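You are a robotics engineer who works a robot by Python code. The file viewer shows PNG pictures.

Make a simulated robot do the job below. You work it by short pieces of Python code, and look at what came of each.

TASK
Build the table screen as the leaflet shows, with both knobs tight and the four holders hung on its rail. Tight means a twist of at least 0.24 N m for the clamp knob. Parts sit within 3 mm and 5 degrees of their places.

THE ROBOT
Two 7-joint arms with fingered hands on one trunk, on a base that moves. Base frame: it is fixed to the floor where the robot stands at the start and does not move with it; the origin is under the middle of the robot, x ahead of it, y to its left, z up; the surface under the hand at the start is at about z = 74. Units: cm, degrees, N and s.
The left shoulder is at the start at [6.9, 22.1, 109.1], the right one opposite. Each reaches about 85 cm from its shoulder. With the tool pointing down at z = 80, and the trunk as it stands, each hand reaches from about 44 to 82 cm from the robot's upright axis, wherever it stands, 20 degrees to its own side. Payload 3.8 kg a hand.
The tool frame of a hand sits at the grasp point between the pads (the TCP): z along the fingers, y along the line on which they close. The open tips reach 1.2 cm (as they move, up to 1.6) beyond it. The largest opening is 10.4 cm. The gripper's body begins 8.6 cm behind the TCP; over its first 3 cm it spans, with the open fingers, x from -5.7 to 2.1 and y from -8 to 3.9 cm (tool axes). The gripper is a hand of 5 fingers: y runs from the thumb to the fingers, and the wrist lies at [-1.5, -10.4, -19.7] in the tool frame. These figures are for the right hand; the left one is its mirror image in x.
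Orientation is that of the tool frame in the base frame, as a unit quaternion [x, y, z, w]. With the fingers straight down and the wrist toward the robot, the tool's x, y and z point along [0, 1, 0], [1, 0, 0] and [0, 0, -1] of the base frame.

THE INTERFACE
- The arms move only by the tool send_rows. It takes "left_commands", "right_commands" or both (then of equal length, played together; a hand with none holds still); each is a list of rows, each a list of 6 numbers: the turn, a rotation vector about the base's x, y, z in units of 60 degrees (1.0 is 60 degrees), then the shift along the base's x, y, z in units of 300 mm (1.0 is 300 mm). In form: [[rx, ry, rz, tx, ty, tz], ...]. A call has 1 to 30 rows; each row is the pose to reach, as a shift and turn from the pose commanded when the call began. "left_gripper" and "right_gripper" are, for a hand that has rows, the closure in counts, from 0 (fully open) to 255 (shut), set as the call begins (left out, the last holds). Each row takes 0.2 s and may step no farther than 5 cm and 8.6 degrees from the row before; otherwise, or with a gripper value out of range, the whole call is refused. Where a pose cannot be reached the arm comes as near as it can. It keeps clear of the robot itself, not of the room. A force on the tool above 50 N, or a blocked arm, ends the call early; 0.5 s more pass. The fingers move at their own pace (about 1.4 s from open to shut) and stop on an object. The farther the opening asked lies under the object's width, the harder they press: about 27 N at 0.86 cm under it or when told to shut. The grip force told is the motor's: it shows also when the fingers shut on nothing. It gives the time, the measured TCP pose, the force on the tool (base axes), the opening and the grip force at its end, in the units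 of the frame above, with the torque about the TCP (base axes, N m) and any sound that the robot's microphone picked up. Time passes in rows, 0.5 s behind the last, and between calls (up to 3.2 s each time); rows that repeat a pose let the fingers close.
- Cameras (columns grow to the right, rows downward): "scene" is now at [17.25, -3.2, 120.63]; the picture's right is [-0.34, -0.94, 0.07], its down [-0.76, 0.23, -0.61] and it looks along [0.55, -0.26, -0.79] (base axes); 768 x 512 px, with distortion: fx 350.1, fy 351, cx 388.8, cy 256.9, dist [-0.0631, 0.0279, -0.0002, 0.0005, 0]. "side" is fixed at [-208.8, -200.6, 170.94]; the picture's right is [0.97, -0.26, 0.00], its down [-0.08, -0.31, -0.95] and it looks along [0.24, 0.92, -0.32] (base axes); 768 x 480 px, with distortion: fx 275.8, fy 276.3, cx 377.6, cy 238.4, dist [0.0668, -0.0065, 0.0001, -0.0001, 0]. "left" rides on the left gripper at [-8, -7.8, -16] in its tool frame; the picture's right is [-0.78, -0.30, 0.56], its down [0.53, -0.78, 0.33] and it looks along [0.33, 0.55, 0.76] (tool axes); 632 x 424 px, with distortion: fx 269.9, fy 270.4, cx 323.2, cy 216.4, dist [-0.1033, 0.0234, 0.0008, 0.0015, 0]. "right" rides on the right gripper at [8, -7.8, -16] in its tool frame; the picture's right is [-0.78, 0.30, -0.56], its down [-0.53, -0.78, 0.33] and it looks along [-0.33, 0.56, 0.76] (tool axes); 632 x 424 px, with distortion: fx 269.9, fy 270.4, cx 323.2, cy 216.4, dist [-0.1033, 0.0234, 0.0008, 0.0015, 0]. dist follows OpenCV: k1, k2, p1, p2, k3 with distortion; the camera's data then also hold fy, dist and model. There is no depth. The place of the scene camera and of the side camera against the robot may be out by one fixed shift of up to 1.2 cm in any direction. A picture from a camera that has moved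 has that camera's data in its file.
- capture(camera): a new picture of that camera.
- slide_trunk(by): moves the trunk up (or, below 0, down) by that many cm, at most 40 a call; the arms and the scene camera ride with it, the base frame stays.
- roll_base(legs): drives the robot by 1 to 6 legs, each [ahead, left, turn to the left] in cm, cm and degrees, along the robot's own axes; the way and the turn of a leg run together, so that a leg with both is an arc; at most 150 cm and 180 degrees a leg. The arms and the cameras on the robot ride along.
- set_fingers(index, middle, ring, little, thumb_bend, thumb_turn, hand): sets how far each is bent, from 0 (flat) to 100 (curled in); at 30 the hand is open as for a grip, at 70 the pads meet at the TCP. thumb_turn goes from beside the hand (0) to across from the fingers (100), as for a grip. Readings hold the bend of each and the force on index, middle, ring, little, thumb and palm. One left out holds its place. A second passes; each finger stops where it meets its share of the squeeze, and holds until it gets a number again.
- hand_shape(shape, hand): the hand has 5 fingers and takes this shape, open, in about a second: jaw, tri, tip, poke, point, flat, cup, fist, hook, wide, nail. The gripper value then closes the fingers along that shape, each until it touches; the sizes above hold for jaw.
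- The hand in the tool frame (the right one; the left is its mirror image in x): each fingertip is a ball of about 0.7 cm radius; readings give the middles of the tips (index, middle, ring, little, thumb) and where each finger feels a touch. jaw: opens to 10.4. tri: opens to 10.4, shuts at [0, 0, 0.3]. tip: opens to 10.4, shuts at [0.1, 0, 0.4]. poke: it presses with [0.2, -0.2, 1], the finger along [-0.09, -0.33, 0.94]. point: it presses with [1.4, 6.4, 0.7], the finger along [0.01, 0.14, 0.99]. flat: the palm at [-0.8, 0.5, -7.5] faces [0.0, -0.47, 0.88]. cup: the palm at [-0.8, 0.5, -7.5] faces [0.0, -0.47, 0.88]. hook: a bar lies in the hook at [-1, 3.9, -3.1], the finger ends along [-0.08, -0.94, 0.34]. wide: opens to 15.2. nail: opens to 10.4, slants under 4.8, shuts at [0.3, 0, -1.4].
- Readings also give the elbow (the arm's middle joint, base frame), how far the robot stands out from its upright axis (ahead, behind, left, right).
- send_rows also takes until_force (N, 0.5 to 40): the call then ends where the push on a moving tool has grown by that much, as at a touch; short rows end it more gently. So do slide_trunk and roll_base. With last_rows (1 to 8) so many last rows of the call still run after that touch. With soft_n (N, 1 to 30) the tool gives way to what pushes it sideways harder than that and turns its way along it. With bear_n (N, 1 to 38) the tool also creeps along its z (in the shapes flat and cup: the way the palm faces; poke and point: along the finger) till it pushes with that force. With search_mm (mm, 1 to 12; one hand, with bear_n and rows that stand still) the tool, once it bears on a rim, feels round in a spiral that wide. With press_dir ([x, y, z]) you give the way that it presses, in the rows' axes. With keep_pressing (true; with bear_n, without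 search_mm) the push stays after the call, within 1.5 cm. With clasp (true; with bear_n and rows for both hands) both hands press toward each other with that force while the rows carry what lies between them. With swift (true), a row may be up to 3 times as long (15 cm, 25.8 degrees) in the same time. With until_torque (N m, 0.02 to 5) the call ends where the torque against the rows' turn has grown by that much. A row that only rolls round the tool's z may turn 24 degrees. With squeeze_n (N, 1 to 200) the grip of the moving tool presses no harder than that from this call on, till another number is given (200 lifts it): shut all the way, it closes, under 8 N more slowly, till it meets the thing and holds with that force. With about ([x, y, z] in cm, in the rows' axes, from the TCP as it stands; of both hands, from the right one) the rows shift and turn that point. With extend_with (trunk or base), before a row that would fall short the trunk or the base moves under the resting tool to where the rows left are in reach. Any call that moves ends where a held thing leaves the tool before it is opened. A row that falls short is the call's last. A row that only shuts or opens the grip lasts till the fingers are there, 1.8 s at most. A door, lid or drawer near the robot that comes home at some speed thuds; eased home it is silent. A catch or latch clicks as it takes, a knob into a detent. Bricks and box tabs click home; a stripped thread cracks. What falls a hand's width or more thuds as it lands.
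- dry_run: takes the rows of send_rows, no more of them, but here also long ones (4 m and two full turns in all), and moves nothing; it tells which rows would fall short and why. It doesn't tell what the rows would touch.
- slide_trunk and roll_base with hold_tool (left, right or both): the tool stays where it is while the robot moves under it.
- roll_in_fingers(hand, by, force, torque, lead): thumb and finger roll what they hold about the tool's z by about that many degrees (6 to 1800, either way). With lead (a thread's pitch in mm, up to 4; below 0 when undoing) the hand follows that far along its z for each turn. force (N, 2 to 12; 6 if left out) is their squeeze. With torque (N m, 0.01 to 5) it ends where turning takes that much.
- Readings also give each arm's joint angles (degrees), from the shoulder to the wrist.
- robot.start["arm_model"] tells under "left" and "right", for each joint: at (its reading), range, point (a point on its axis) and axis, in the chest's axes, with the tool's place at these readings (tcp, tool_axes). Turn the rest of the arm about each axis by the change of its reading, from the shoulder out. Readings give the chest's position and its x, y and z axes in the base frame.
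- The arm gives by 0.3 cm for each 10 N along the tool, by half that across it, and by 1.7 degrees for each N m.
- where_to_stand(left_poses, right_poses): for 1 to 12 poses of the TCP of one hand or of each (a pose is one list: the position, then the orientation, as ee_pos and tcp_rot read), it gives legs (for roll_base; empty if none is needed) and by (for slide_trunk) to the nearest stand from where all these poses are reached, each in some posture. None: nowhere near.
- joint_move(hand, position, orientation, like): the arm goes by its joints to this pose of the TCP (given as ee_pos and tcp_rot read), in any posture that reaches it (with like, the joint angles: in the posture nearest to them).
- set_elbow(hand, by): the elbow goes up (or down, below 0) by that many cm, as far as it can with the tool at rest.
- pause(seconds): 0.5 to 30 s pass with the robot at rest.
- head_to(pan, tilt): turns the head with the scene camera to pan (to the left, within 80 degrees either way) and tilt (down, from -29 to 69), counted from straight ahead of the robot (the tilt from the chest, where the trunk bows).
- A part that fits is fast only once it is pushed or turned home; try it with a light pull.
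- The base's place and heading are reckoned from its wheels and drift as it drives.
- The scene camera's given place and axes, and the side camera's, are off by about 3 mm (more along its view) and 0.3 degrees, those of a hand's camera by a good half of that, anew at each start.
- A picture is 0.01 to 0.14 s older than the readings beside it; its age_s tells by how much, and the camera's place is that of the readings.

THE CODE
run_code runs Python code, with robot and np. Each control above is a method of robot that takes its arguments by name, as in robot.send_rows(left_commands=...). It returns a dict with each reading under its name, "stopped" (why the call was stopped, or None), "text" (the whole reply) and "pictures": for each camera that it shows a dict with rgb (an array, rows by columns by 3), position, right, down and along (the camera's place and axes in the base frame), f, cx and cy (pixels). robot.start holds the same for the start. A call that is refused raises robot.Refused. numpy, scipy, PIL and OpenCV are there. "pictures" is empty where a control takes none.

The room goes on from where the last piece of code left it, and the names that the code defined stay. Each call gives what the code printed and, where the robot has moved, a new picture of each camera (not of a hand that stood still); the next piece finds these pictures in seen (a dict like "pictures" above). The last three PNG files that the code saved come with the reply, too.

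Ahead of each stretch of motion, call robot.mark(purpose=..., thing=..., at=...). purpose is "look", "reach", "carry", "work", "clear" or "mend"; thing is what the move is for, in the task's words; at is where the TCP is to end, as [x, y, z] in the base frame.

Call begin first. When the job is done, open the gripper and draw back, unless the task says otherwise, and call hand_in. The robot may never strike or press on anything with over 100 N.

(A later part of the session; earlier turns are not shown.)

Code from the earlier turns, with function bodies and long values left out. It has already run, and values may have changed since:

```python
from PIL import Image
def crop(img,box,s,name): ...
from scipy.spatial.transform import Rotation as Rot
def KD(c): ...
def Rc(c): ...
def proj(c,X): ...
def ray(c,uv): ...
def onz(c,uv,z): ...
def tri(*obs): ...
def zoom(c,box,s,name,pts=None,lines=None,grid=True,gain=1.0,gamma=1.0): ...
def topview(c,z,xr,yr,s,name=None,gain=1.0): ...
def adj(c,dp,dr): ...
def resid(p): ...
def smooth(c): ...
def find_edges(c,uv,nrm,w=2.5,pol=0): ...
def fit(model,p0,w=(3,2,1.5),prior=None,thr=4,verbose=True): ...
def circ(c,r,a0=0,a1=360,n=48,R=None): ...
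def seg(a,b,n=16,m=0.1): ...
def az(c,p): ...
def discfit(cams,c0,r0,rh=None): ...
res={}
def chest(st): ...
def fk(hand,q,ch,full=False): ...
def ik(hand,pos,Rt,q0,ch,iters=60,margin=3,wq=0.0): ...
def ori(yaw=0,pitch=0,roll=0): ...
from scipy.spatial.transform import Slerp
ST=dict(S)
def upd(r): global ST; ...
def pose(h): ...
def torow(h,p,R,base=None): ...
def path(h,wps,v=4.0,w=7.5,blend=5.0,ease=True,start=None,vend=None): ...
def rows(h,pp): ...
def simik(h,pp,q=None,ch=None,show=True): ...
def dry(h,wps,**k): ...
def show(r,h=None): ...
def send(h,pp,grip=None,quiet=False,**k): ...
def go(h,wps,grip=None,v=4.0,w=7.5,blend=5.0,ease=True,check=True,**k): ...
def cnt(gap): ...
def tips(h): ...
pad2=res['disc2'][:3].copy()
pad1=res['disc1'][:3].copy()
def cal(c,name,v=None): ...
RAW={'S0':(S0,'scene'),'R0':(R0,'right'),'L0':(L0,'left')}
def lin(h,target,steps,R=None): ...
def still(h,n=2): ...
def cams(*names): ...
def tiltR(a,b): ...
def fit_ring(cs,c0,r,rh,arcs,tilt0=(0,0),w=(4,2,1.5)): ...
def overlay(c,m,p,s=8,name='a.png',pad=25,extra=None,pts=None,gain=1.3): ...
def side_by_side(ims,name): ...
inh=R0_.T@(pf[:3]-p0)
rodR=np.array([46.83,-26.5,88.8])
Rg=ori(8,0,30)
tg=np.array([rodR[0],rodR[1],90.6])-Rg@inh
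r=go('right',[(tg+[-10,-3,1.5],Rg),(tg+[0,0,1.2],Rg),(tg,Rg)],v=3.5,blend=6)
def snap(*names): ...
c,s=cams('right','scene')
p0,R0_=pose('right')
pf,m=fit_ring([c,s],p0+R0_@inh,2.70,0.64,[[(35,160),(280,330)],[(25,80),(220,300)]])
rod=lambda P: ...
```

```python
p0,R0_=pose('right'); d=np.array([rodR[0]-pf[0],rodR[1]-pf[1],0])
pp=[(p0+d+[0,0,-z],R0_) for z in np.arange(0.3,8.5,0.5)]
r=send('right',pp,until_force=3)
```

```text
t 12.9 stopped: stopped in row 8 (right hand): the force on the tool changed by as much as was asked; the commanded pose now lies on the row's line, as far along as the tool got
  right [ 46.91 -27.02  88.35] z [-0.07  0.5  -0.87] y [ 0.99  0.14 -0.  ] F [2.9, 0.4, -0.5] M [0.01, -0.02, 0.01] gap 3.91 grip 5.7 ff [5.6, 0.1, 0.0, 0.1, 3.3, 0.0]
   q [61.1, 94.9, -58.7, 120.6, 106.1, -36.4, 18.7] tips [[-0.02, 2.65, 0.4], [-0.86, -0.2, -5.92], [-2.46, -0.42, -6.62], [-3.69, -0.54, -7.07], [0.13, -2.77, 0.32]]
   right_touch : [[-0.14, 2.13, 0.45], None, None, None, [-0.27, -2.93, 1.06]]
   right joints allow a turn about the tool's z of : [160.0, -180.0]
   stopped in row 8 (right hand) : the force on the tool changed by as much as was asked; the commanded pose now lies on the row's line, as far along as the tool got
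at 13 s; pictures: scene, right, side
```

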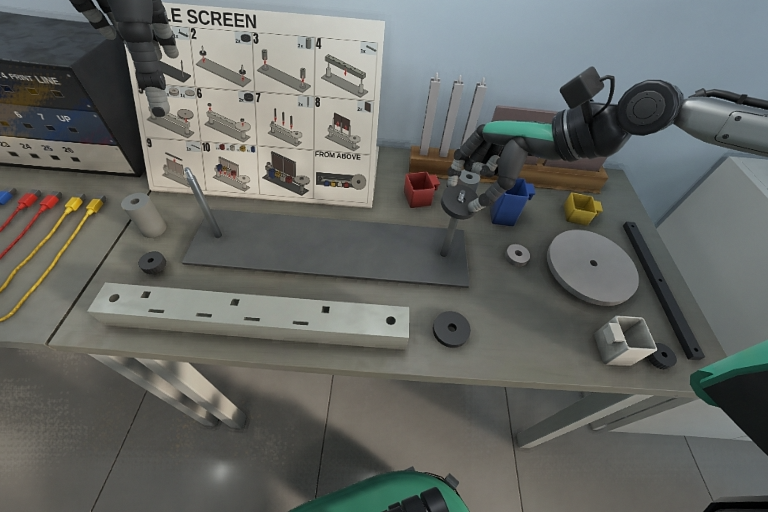

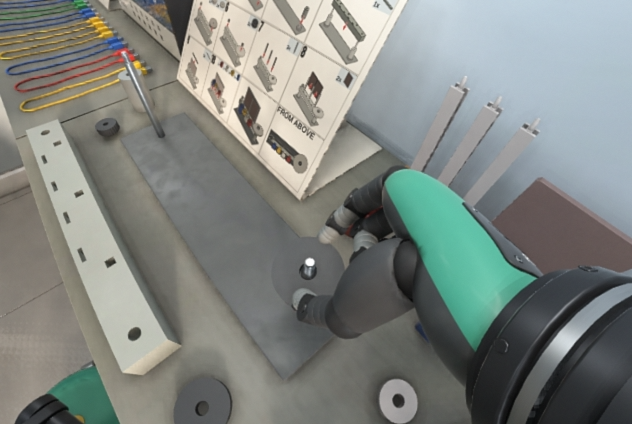

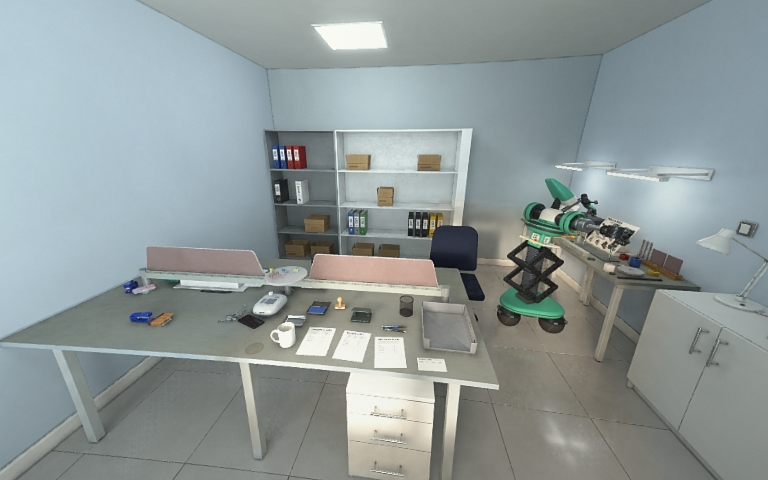

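```python
c,s=cams('right','scene')
side_by_side([zoom(c,(255,210,375,340),7,None,gain=1.3),zoom(s,(425,150,505,260),9,None,gain=1.6)],'a.png')
print(r['text'])
```

```text
time_s: 12.9
left_ee_pos: [56.11, 5.64, 103.79]
left_tcp_rot: [0.707, 0.707, 0.0, 0.0]
left_wrist_force: [0.9, 0.2, 0.7]
left_moment: [0.0, 0.03, -0.01]
left_finger_gap: 10.37
left_gripper_force: 0.1
left_shape: jaw
left_bend: [30.0, 30.0, 30.0, 30.0, 30.0, 97.0]
left_finger forces: [0.0, 0.0, 0.0, 0.0, 0.0, 0.1]
left_fingertips: [[-0.46, 5.82, 0.26], [1.08, 5.92, 0.41], [2.85, 6.02, -0.09], [4.3, 5.71, -1.85], [0.04, -5.92, 0.17]]
left_joint angles: [79.9, 15.1, -38.8, 101.4, 33.2, -115.0, 45.3]
left_elbow: [34.42, 27.85, 100.4]
right_ee_pos: [46.91, -27.02, 88.35]
right_tcp_rot: [0.633, 0.729, 0.17, -0.196]
right_wrist_force: [2.9, 0.4, -0.5]
right_moment: [0.01, -0.02, 0.01]
right_finger_gap: 3.91
right_gripper_force: 5.7
right_shape: tip
right_bend: [55.0, 100.0, 100.0, 100.0, 54.0, 100.0]
right_finger forces: [5.6, 0.1, 0.0, 0.1, 3.3, 0.0]
right_fingertips: [[-0.02, 2.65, 0.4], [-0.86, -0.2, -5.92], [-2.46, -0.42, -6.62], [-3.69, -0.54, -7.07], [0.13, -2.77, 0.32]]
right_touch: [[-0.14, 2.13, 0.45], -, -, -, [-0.27, -2.93, 1.06]]
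right_joint angles: [61.1, 94.9, -58.7, 120.6, 106.1, -36.4, 18.7]
right_elbow: [8.04, -51.51, 109.99]
right joints allow a turn about the tool's z of: [160.0, -180.0]
trunk travel left (down, up): [-17.5, 28.1]
robot x, y, heading: [0.29, -0.14, 0.1]
stands out: [63.7, 33.2, 34.9, 58.0]
chest position: [3.01, 0.01, 109.83]
chest axes: [[0.9784, 0.0001, -0.2066], [0.0, 1.0, 0.0001], [0.2066, -0.0001, 0.9784]]
head pan, tilt: [-20.1, 41.4]
stopped in row 8 (right hand): the force on the tool changed by as much as was asked; the commanded pose now lies on the row's line, as far along as the tool got
at 13 s; pictures: a.png
```

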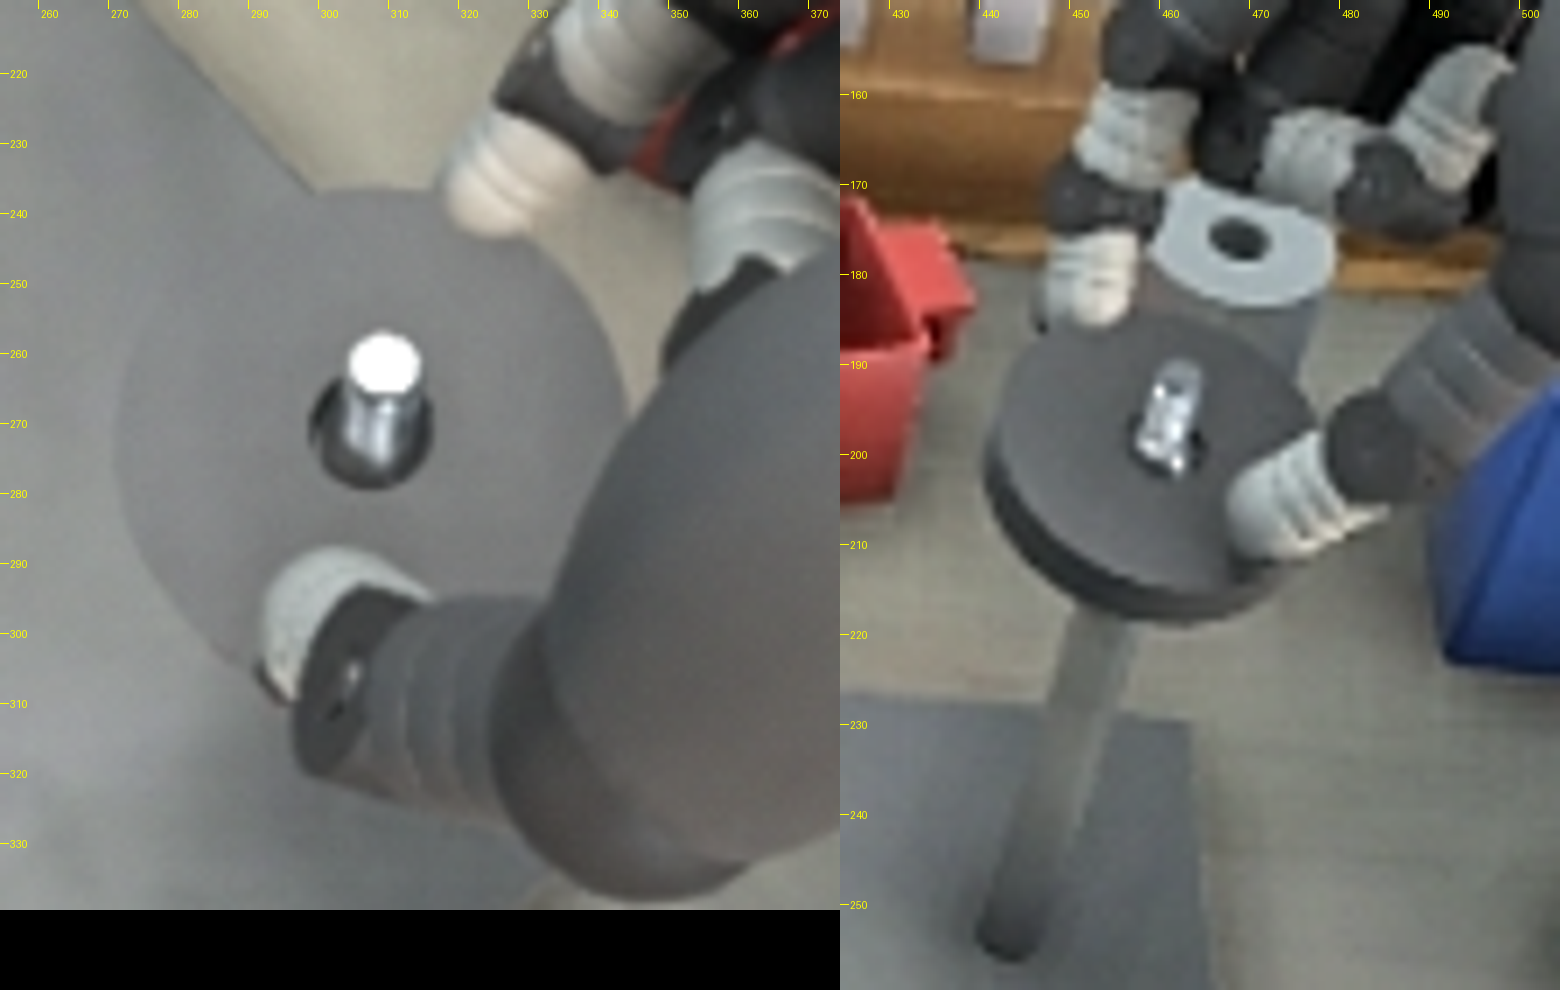

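```python
r=robot.capture(camera='right'); print(r.keys()); 
show(r,'right'); print(ST['left_ee_pos'])
p0,R0_=pose('right'); print(R0_.T@(r['pictures']['right']['position']-p0))
pf,m=fit_ring([c,s],[46.83,-26.5,87.4],2.70,0,[[(35,160),(280,330)],[(25,120),(260,350)]],tilt0=(0,-8))
side_by_side([overlay(c,m,pf,7,None,extra=rod(rodR)[1:2]),overlay(s,m,pf,8,None,extra=rod(rodR))],'a.png')
```

```text
dict_keys(['stopped', 'text', 'taken', 'pictures'])
t None stopped: None
  right [ 46.91 -27.02  88.35] z [-0.07  0.5  -0.87] y [ 0.99  0.14 -0.  ] F [2.9, 0.4, -0.5] M [0.01, -0.02, 0.01] gap 3.91 grip 5.7 ff [5.6, 0.1, 0.0, 0.1, 3.3, 0.0]
   q [61.1, 94.9, -58.7, 120.6, 106.1, -36.4, 18.7] tips [[-0.02, 2.65, 0.4], [-0.86, -0.2, -5.92], [-2.46, -0.42, -6.62], [-3.69, -0.54, -7.07], [0.13, -2.77, 0.32]]
   taken : 
[56.11, 5.64, 103.79]
[  8.    -7.72 -15.86]
fit [ 46.65 -26.38  87.5    0.48  -8.68] n 46 med 0.14
at 13 s; pictures: a.png
```

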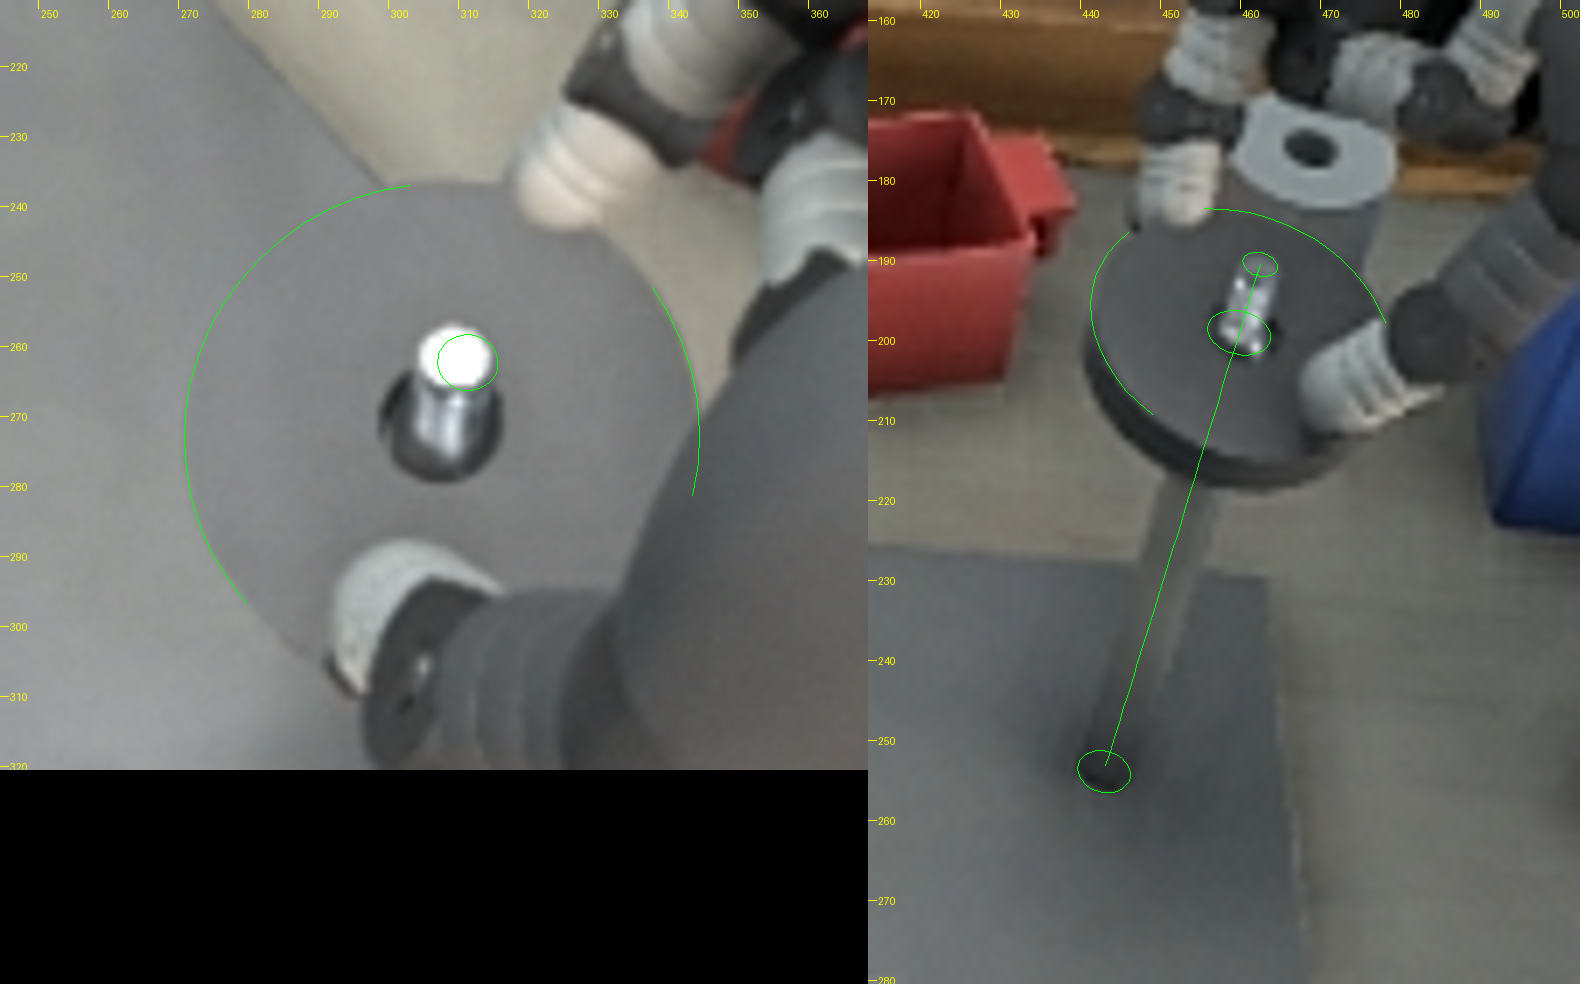

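```python
p0,R0_=pose('right'); d=np.array([0.0,0.35,0])
zs=np.r_[0.3,0.7,np.arange(1.2,12.0,0.5),12.0,12.2]
pp=[(p0+d*min(1,z/0.7)+[0,0,-z],R0_) for z in zs]
r=send('right',pp,until_force=8)
```

```text
t 14.1 stopped: stopped in row 3 (right hand): the force on the tool changed by as much as was asked; the commanded pose now lies on the row's line, as far along as the tool got
  right [ 47.03 -26.69  88.13] z [-0.07  0.5  -0.87] y [0.99 0.14 0.  ] F [1.9, 0.2, 0.1] M [0.0, 0.02, -0.01] gap 3.83 grip 5.5 ff [5.5, 0.0, 0.1, 0.0, 5.9, 0.1]
   q [60.7, 94.6, -58.5, 120.7, 105.2, -36.1, 19.6] tips [[0.02, 2.55, 0.45], [-0.86, -0.2, -5.92], [-2.46, -0.42, -6.62], [-3.69, -0.54, -7.07], [0.15, -2.74, 0.18]]
   right_touch : [[-0.09, 2.04, 0.38], None, None, None, [-0.33, -2.84, 1.0]]
   right joints allow a turn about the tool's z of : [150.0, -180.0]
   stopped in row 3 (right hand) : the force on the tool changed by as much as was asked; the commanded pose now lies on the row's line, as far along as the tool got
at 14 s; pictures: scene, side
```

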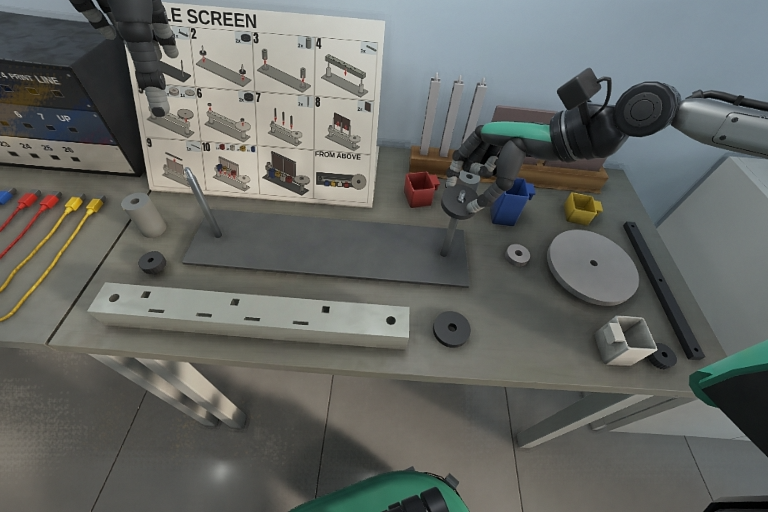

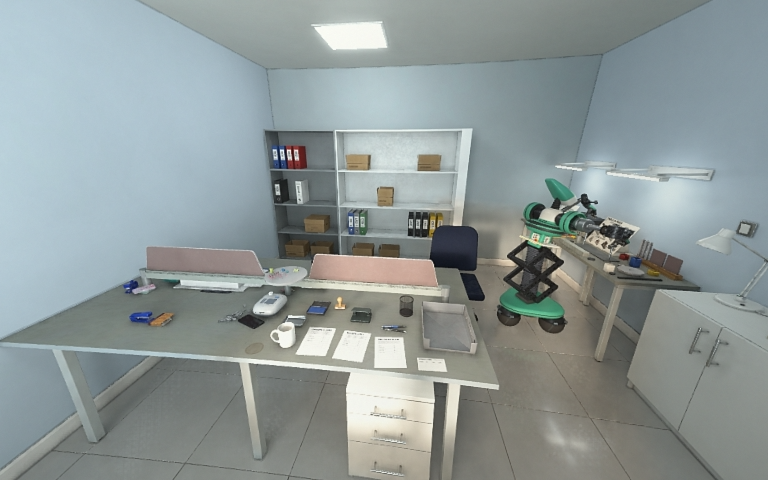

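```python
robot.mark(purpose='mend',thing='black pad binding on the right rod',at=[47.0,-26.7,88.1])
r=send('right',still('right',1),grip=cnt(6.8))
```

```text
t 15.8 stopped: None
  right [ 47.01 -26.67  88.11] z [-0.07  0.5  -0.87] y [0.99 0.14 0.  ] F [0.4, -0.9, 0.2] M [-0.01, -0.02, 0.02] gap 6.81 grip 0.0 ff [0.0, 0.0, 0.0, 0.0, 0.0, 0.0]
   q [60.6, 94.6, -58.6, 120.8, 105.1, -35.8, 19.5] tips [[0.02, 4.05, 0.44], [-0.88, -0.37, -4.77], [-2.52, -0.8, -5.56], [-3.7, -0.78, -6.13], [0.03, -4.2, 0.31]]
   left_mean force : [0.1, -0.14, -0.27]
   right_mean force : [0.27, -0.2, 0.77]
   right joints allow a turn about the tool's z of : [150.0, -180.0]
   heard : thud
at 16 s; pictures: scene, right, side
```

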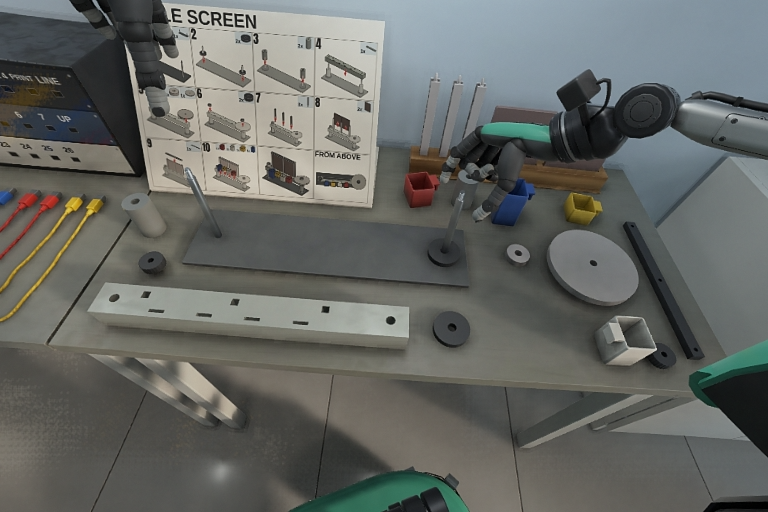

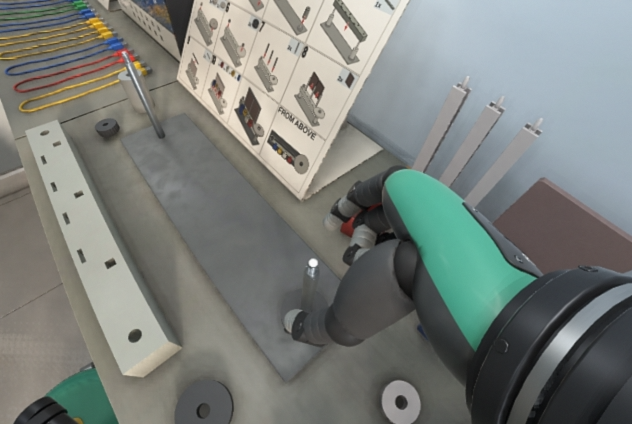

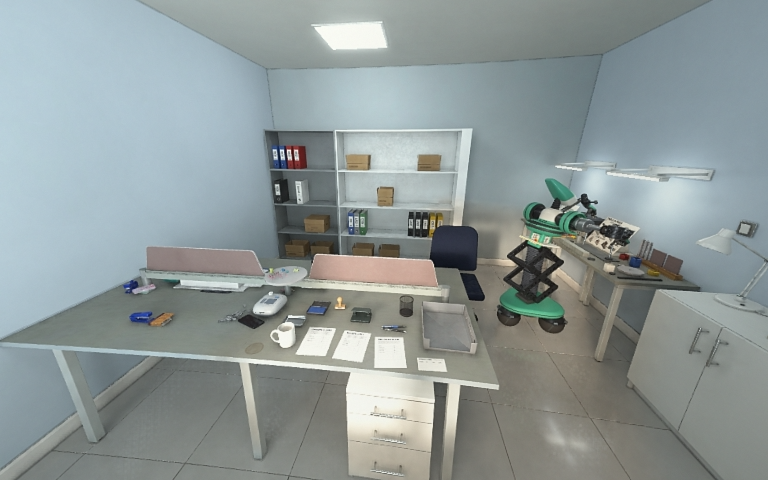

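```python
def send2(pl,pr,gl=None,gr=None,check=True,**k):
    n=max(len(pl),len(pr)); pl=pl+[pl[-1]]*(n-len(pl)); pr=pr+[pr[-1]]*(n-len(pr))
    a={'left_commands':rows('left',pl),'right_commands':rows('right',pr)}
    if check:
        d=robot.dry_run(**a)
        if 'fall short' in d['text']: raise RuntimeError(d['text'])
    if gl is not None: a['left_gripper']=int(gl)
    if gr is not None: a['right_gripper']=int(gr)
    r=robot.send_rows(**a,**k); show(r); print('  err L',pose('left')[0]-pl[-1][0],'R',pose('right')[0]-pr[-1][0]); return r
spR=res['spR'][:3].copy(); spL=res['spL'][:3].copy()
for yw in(-20,-35,-50):
    pl=path('left',[([pad1[0]+2,pad1[1]+3,92],ori(yw)),([pad1[0],pad1[1],83],None),([pad1[0],pad1[1],75],None)])
    print(yw,len(pl),end=' '); simik('left',pl); print(robot.dry_run(left_commands=rows('left',pl))['text'][:300])
pr=path('right',[([50,-33,89],ori(0,0,20)),([spR[0],spR[1],88],ori(-22))]); simik('right',pr)
```

```text
-20 15 left q [ 67.  -7. -92.  98.  19. -92.  81.] elbow [30. 15. 93.] err 0.01 0.0 worst 0.02
every row is in reach
left fingertips at the last pose, as now bent (base frame): [[39.3, -24.5, 74.7], [40.0, -22.9, 74.6], [40.6, -21.3, 75.0], [40.9, -19.8, 76.9], [28.5, -19.9, 74.8]]
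-35 15 left q [ 63.  -3. -88. 101.  19. -83.  63.] elbow [29. 18. 91.] err 0.02 0.0 worst 0.02
every row is in reach
left fingertips at the last pose, as now bent (base frame): [[38.4, -25.7, 74.7], [39.5, -24.4, 74.6], [40.6, -23.1, 75.0], [41.2, -21.7, 76.9], [29.2, -18.5, 74.8]]
-50 15 left q [ 60.   1. -84. 102.  23. -75.  45.] elbow [29. 20. 90.] err 0.02 0.0 worst 0.03
every row is in reach
left fingertips at the last pose, as now bent (base frame): [[37.3, -26.8, 74.7], [38.7, -25.7, 74.6], [40.0, -24.7, 75.0], [41.0, -23.5, 76.9], [30.2, -17.4, 74.8]]
right q [ 70.  68. -54. 105.  50. -77.  56.] elbow [ 19. -48. 104.] err 0.0 0.0 worst 0.01
at 16 s; pictures: scene, side
```

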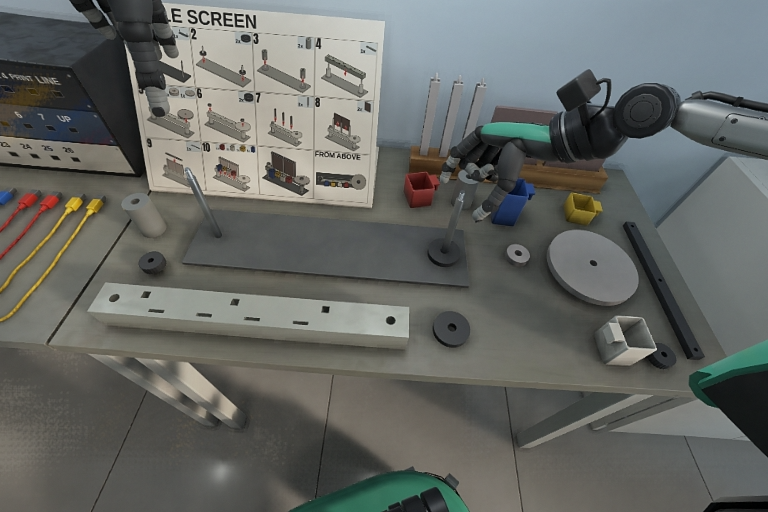

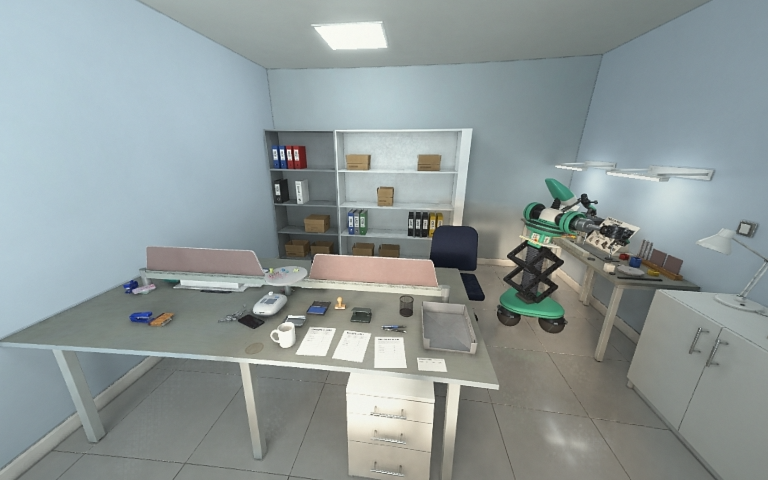

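```python
robot.mark(purpose='reach',thing='black pad for the left rod',at=[34.1,-22.0,75.1])
show(robot.hand_shape(shape='tri',hand='left'),'left')
Rg=ori(-38)
pl=path('left',[([pad1[0]+2,pad1[1]+3,92],Rg),([pad1[0],pad1[1],84],None),([pad1[0],pad1[1],77.6],None)],v=3.8)
pr=path('right',[([49.5,-33,89],ori(0,0,20)),([55.5,-35,88],ori(-22))],v=2.0,w=5)
r=send2(pl,pr,gl=cnt(6.8)); print(tips('left'))
```

```text
t 16.7 stopped: None
  left [ 56.07   5.64 103.82] z [ 0.  0. -1.] y [1. 0. 0.] F [0.5, -0.5, -0.4] M [0.0, 0.01, -0.01] gap 10.21 grip 0.1 ff [0.0, 0.0, 0.0, 0.0, 0.0, 0.0]
   q [80.0, 15.1, -38.8, 101.5, 33.2, -115.0, 45.3] tips [[-0.84, 5.75, 0.23], [0.92, 5.9, 0.4], [2.53, -0.73, -4.98], [3.71, -0.79, -5.54], [-0.07, -6.02, 0.2]]
t 20.4 stopped: None
  left [ 34.07 -21.92  77.49] z [ 0. -0. -1.] y [ 0.79 -0.62  0.  ] F [-0.4, 0.3, 1.2] M [0.01, -0.01, 0.01] gap 6.78 grip 0.0 ff [0.0, 0.1, 0.0, 0.0, 0.0, 0.0]
   q [75.2, -2.2, -92.7, 103.5, 29.3, -80.2, 68.6] tips [[-0.93, 4.08, 0.44], [0.84, 4.1, 0.32], [2.54, -0.64, -5.5], [3.63, -0.89, -6.2], [-0.03, -4.13, 0.27]]
  right [ 55.46 -35.03  87.93] z [ 0.  0. -1.] y [ 0.93 -0.38 -0.  ] F [0.1, 0.0, 0.0] M [-0.04, 0.0, -0.01] gap 6.84 grip 0.0 ff [0.0, 0.1, 0.0, 0.1, 0.0, 0.0]
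   q [67.5, 72.4, -53.5, 112.0, 50.4, -77.1, 59.9] tips [[0.02, 4.05, 0.44], [-0.88, -0.37, -4.77], [-2.49, -0.7, -5.46], [-3.7, -0.78, -6.13], [0.03, -4.2, 0.31]]
   left joints allow a turn about the tool's z of : [130.0, -60.0]
   right joints allow a turn about the tool's z of : [140.0, -200.0]
  err L [-0.01  0.05 -0.11] R [-0.04 -0.03 -0.07]
[[ 36.7  -25.17  77.06]
 [ 37.81 -23.8   77.18]
 [ 35.12 -19.52  82.99]
 [ 35.6  -18.51  83.69]
 [ 30.81 -19.39  77.21]]
at 20 s; pictures: scene, right, left, side
```

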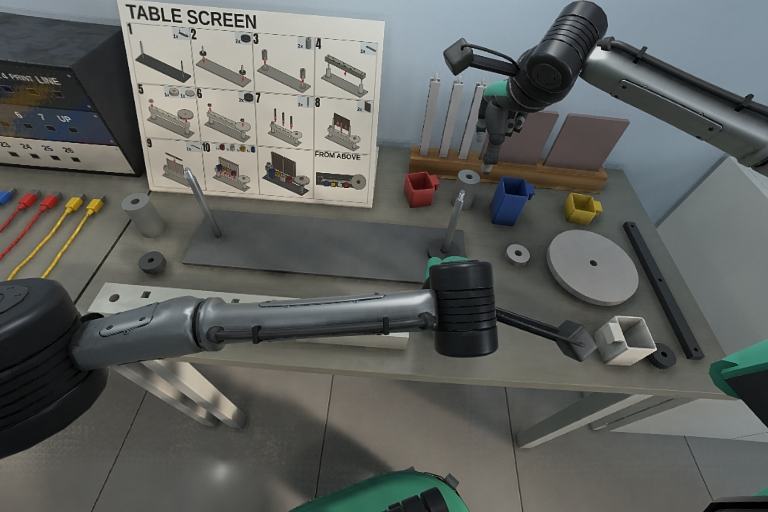

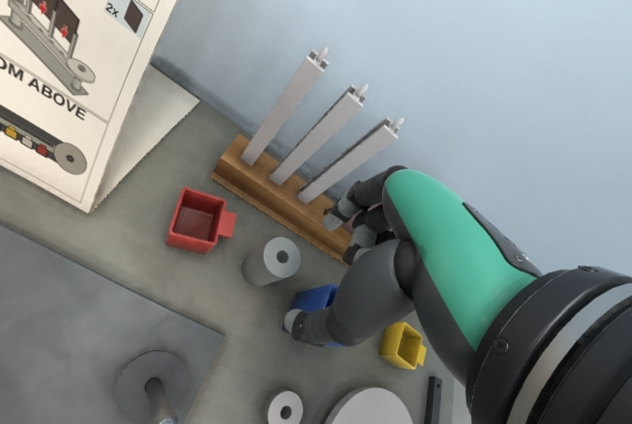

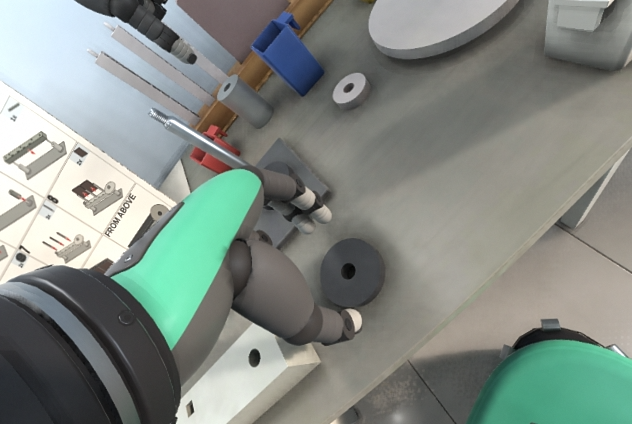

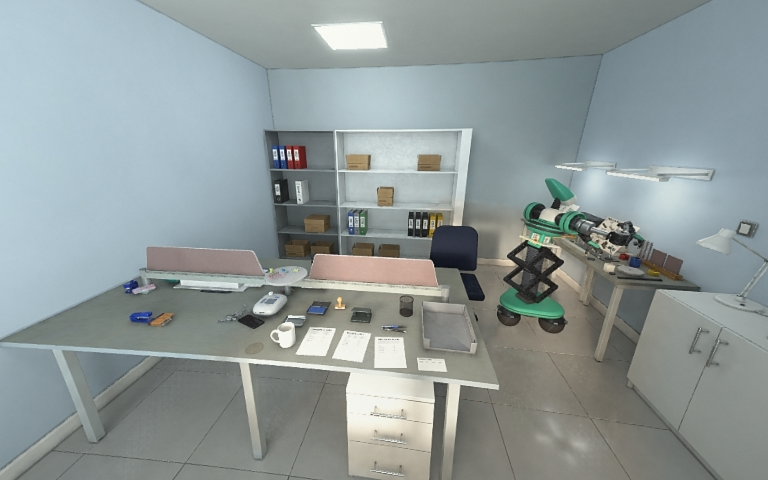

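```python
RAW['L4']=(seen['left'],'left');RAW['R4']=(seen['right'],'right');RAW['S4']=(seen['scene'],'scene')
l,s,c=cams('left','scene','right')
crop(s['rgb'],(128,20,262,145),10,'a.png')
crop(s['rgb'],(190,85,380,205),8,'b.png')
pf,m=fit_ring([l],pad1,2.70,0.64,[[(150,400)]])
side_by_side([overlay(l,m,pf,6,None,extra=[circ(pad1,2.7)],pts=tips('left')),zoom(l,(130,0,520,140),2.5,None)],'c.png')
```

```text
fit [ 34.11 -22.1   74.91   0.26   0.19] n 57 med 0.04
at 20 s; pictures: a.png, b.png, c.png
```

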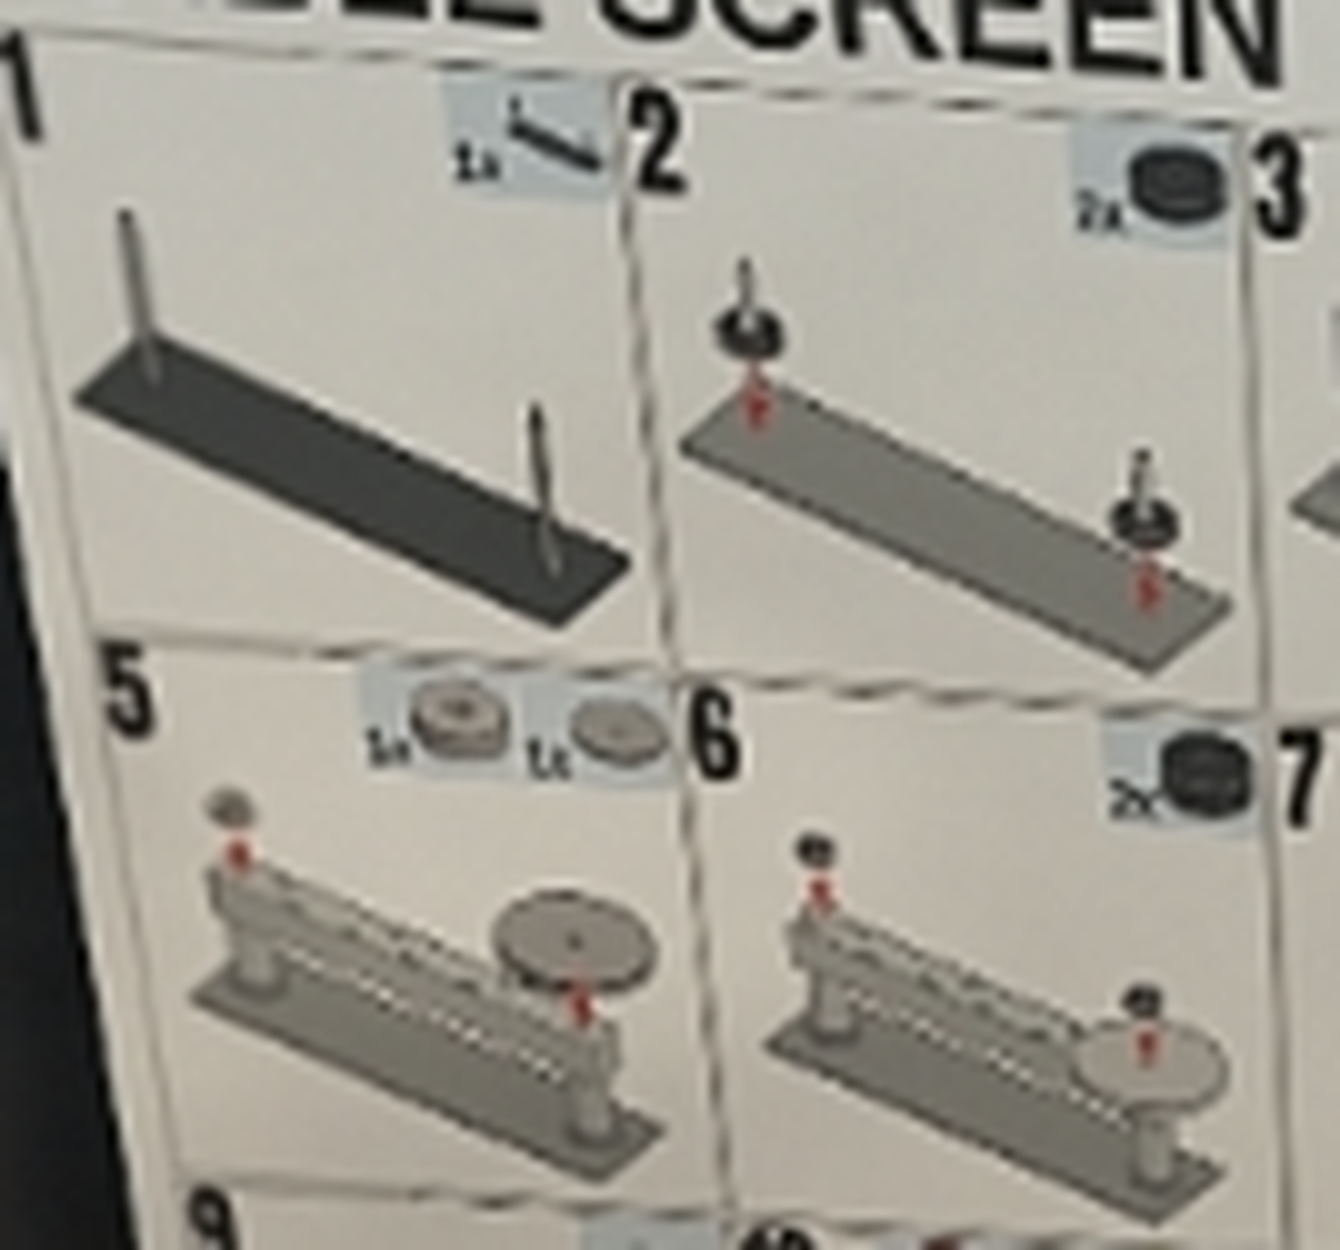

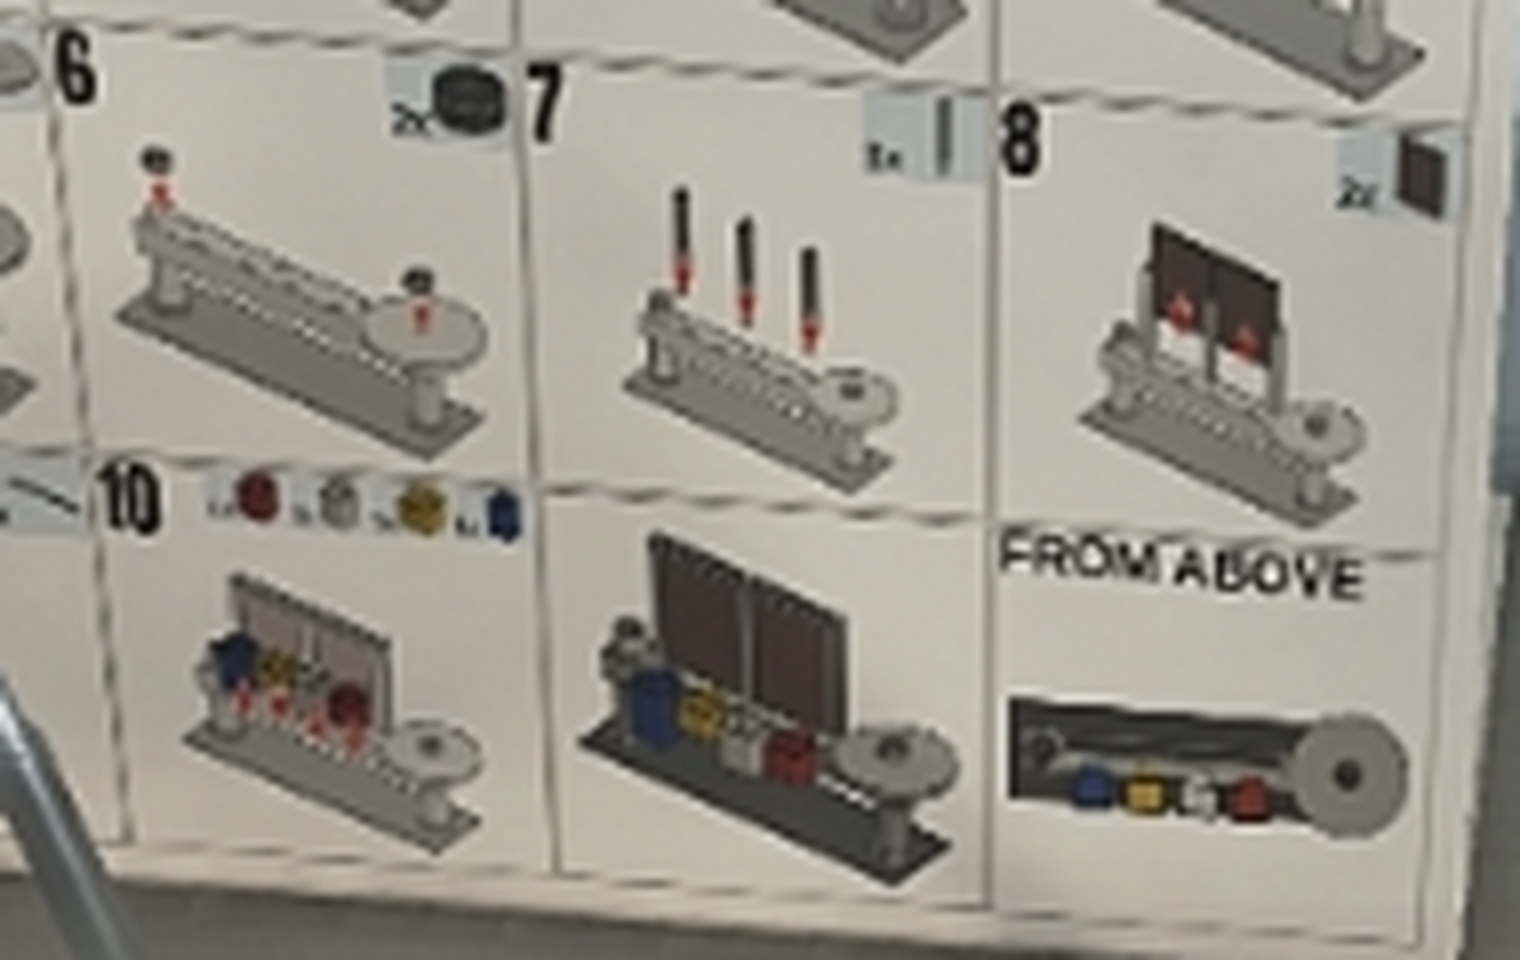

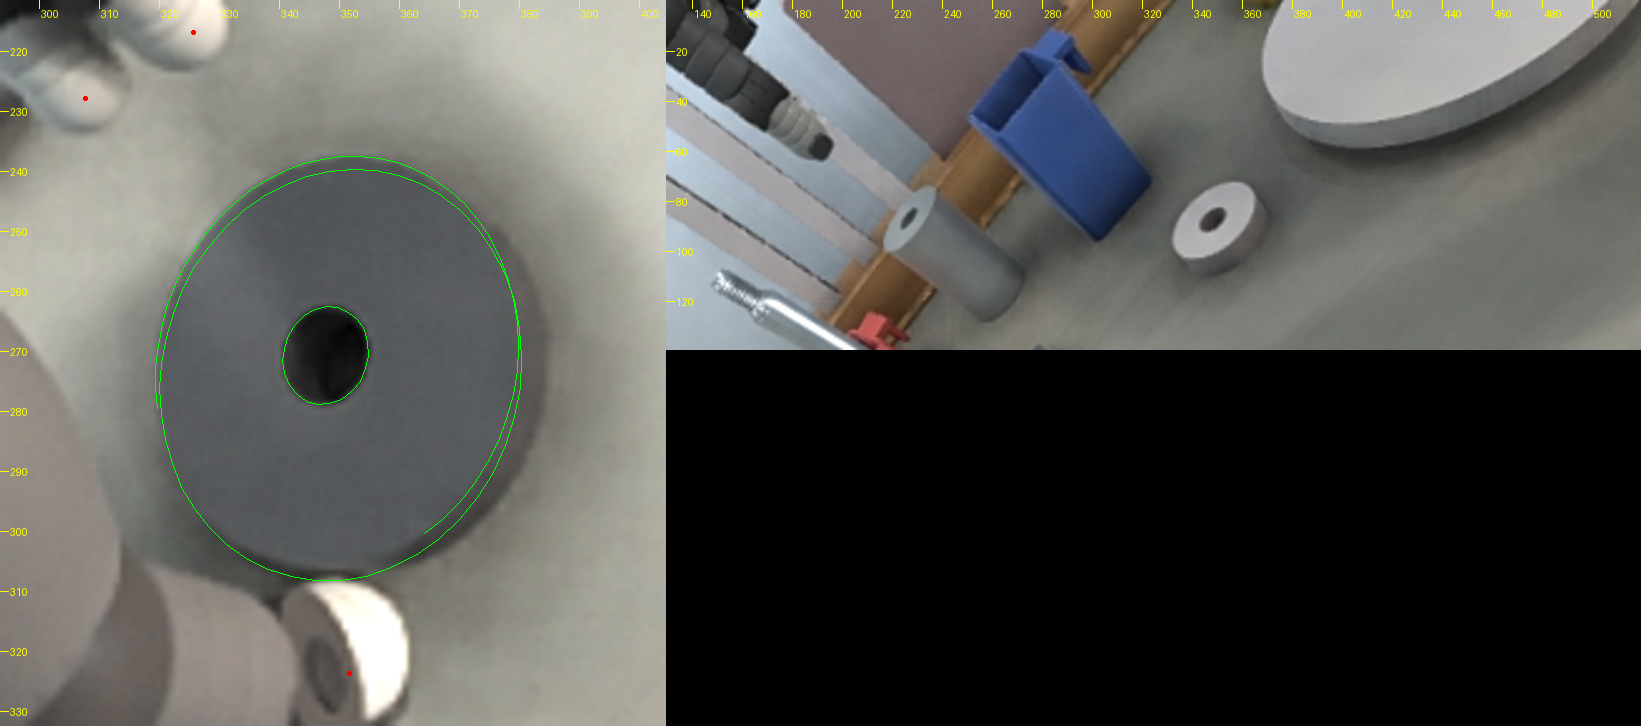

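```python
def down(h,xy,z,fine=0.7,over=0.5,R=None,step=0.5):
    """rows from here to xy, down to z-over; short rows over the last `fine` cm"""
    p0,R0_=pose(h); R=R0_ if R is None else R; zs=[]; cur=p0[2]; first=True
    while cur>z+fine+1e-6:
        cur=max(z+fine,cur-(0.3 if first else step)); zs.append(cur); first=False
    while cur>z-over:
        cur-=0.2 if cur>z+0.3 else 0.12; zs.append(cur)
    sl=Slerp([0,1],Rot.from_matrix([R0_,R]))
    f=lambda i:min(1,(i+1)/2)
    return [(np.r_[p0[:2]+(np.array(xy[:2])-p0[:2])*f(i),zz],sl(f(i)).as_matrix()) for i,zz in enumerate(zs)]
r=send('left',down('left',[34.15,-22.02],75.05),until_force=3); print(tips('left'))
if r['stopped']:
    r=send('left',still('left',5),grip=255,squeeze_n=7,bear_n=3); print(tips('left'))
```

```text
t 23.2 stopped: stopped in row 11 (left hand): the force on the tool changed by as much as was asked; the commanded pose now lies on the row's line, as far along as the tool got
  left [ 33.98 -22.15  75.18] z [ 0. -0. -1.] y [ 0.79 -0.62  0.  ] F [0.4, -0.2, 1.9] M [0.01, -0.08, -0.01] gap 6.77 grip 0.1 ff [0.1, 1.7, 0.1, 0.1, 0.0, 0.1]
   q [70.2, -2.1, -92.8, 101.2, 24.7, -78.8, 66.6] tips [[-0.93, 4.08, 0.44], [0.88, 4.14, 0.41], [2.54, -0.64, -5.5], [3.63, -0.89, -6.2], [-0.03, -4.13, 0.27]]
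   left_touch : [None, [1.11, 4.04, 1.23], None, None, None]
   left joints allow a turn about the tool's z of : [130.0, -50.0]
   stopped in row 11 (left hand) : the force on the tool changed by as much as was asked; the commanded pose now lies on the row's line, as far along as the tool got
[[ 36.61 -25.41  74.76]
 [ 37.78 -24.02  74.79]
 [ 35.03 -19.74  80.68]
 [ 35.5  -18.73  81.38]
 [ 30.72 -19.62  74.89]]
t 25.4 stopped: None
  left [ 33.93 -22.15  75.21] z [ 0.  0. -1.] y [ 0.79 -0.62  0.  ] F [-0.3, 1.2, 3.9] M [0.01, 0.06, 0.0] gap 4.46 grip 7.2 ff [4.0, 2.6, 0.0, 0.0, 9.2, 0.1]
   q [70.2, -2.2, -92.7, 101.2, 25.0, -79.0, 66.5] tips [[-0.87, 2.88, 0.41], [0.82, 2.96, 0.37], [2.48, -0.71, -6.38], [3.56, -0.62, -6.89], [0.07, -3.2, 0.29]]
   left_mean force : [-0.51, 0.29, 3.2]
   left_touch : [[-0.81, 2.28, 0.37], [0.61, 2.37, 0.39], None, None, [-0.15, -3.04, 0.69]]
   right_mean force : [0.18, -0.12, 0.18]
   left joints allow a turn about the tool's z of : [130.0, -50.0]
[[ 35.66 -24.61  74.8 ]
 [ 36.76 -23.34  74.84]
 [ 34.91 -19.76  81.59]
 [ 35.64 -18.97  82.1 ]
 [ 31.46 -20.12  74.92]]
at 25 s; pictures: scene, left, side
```

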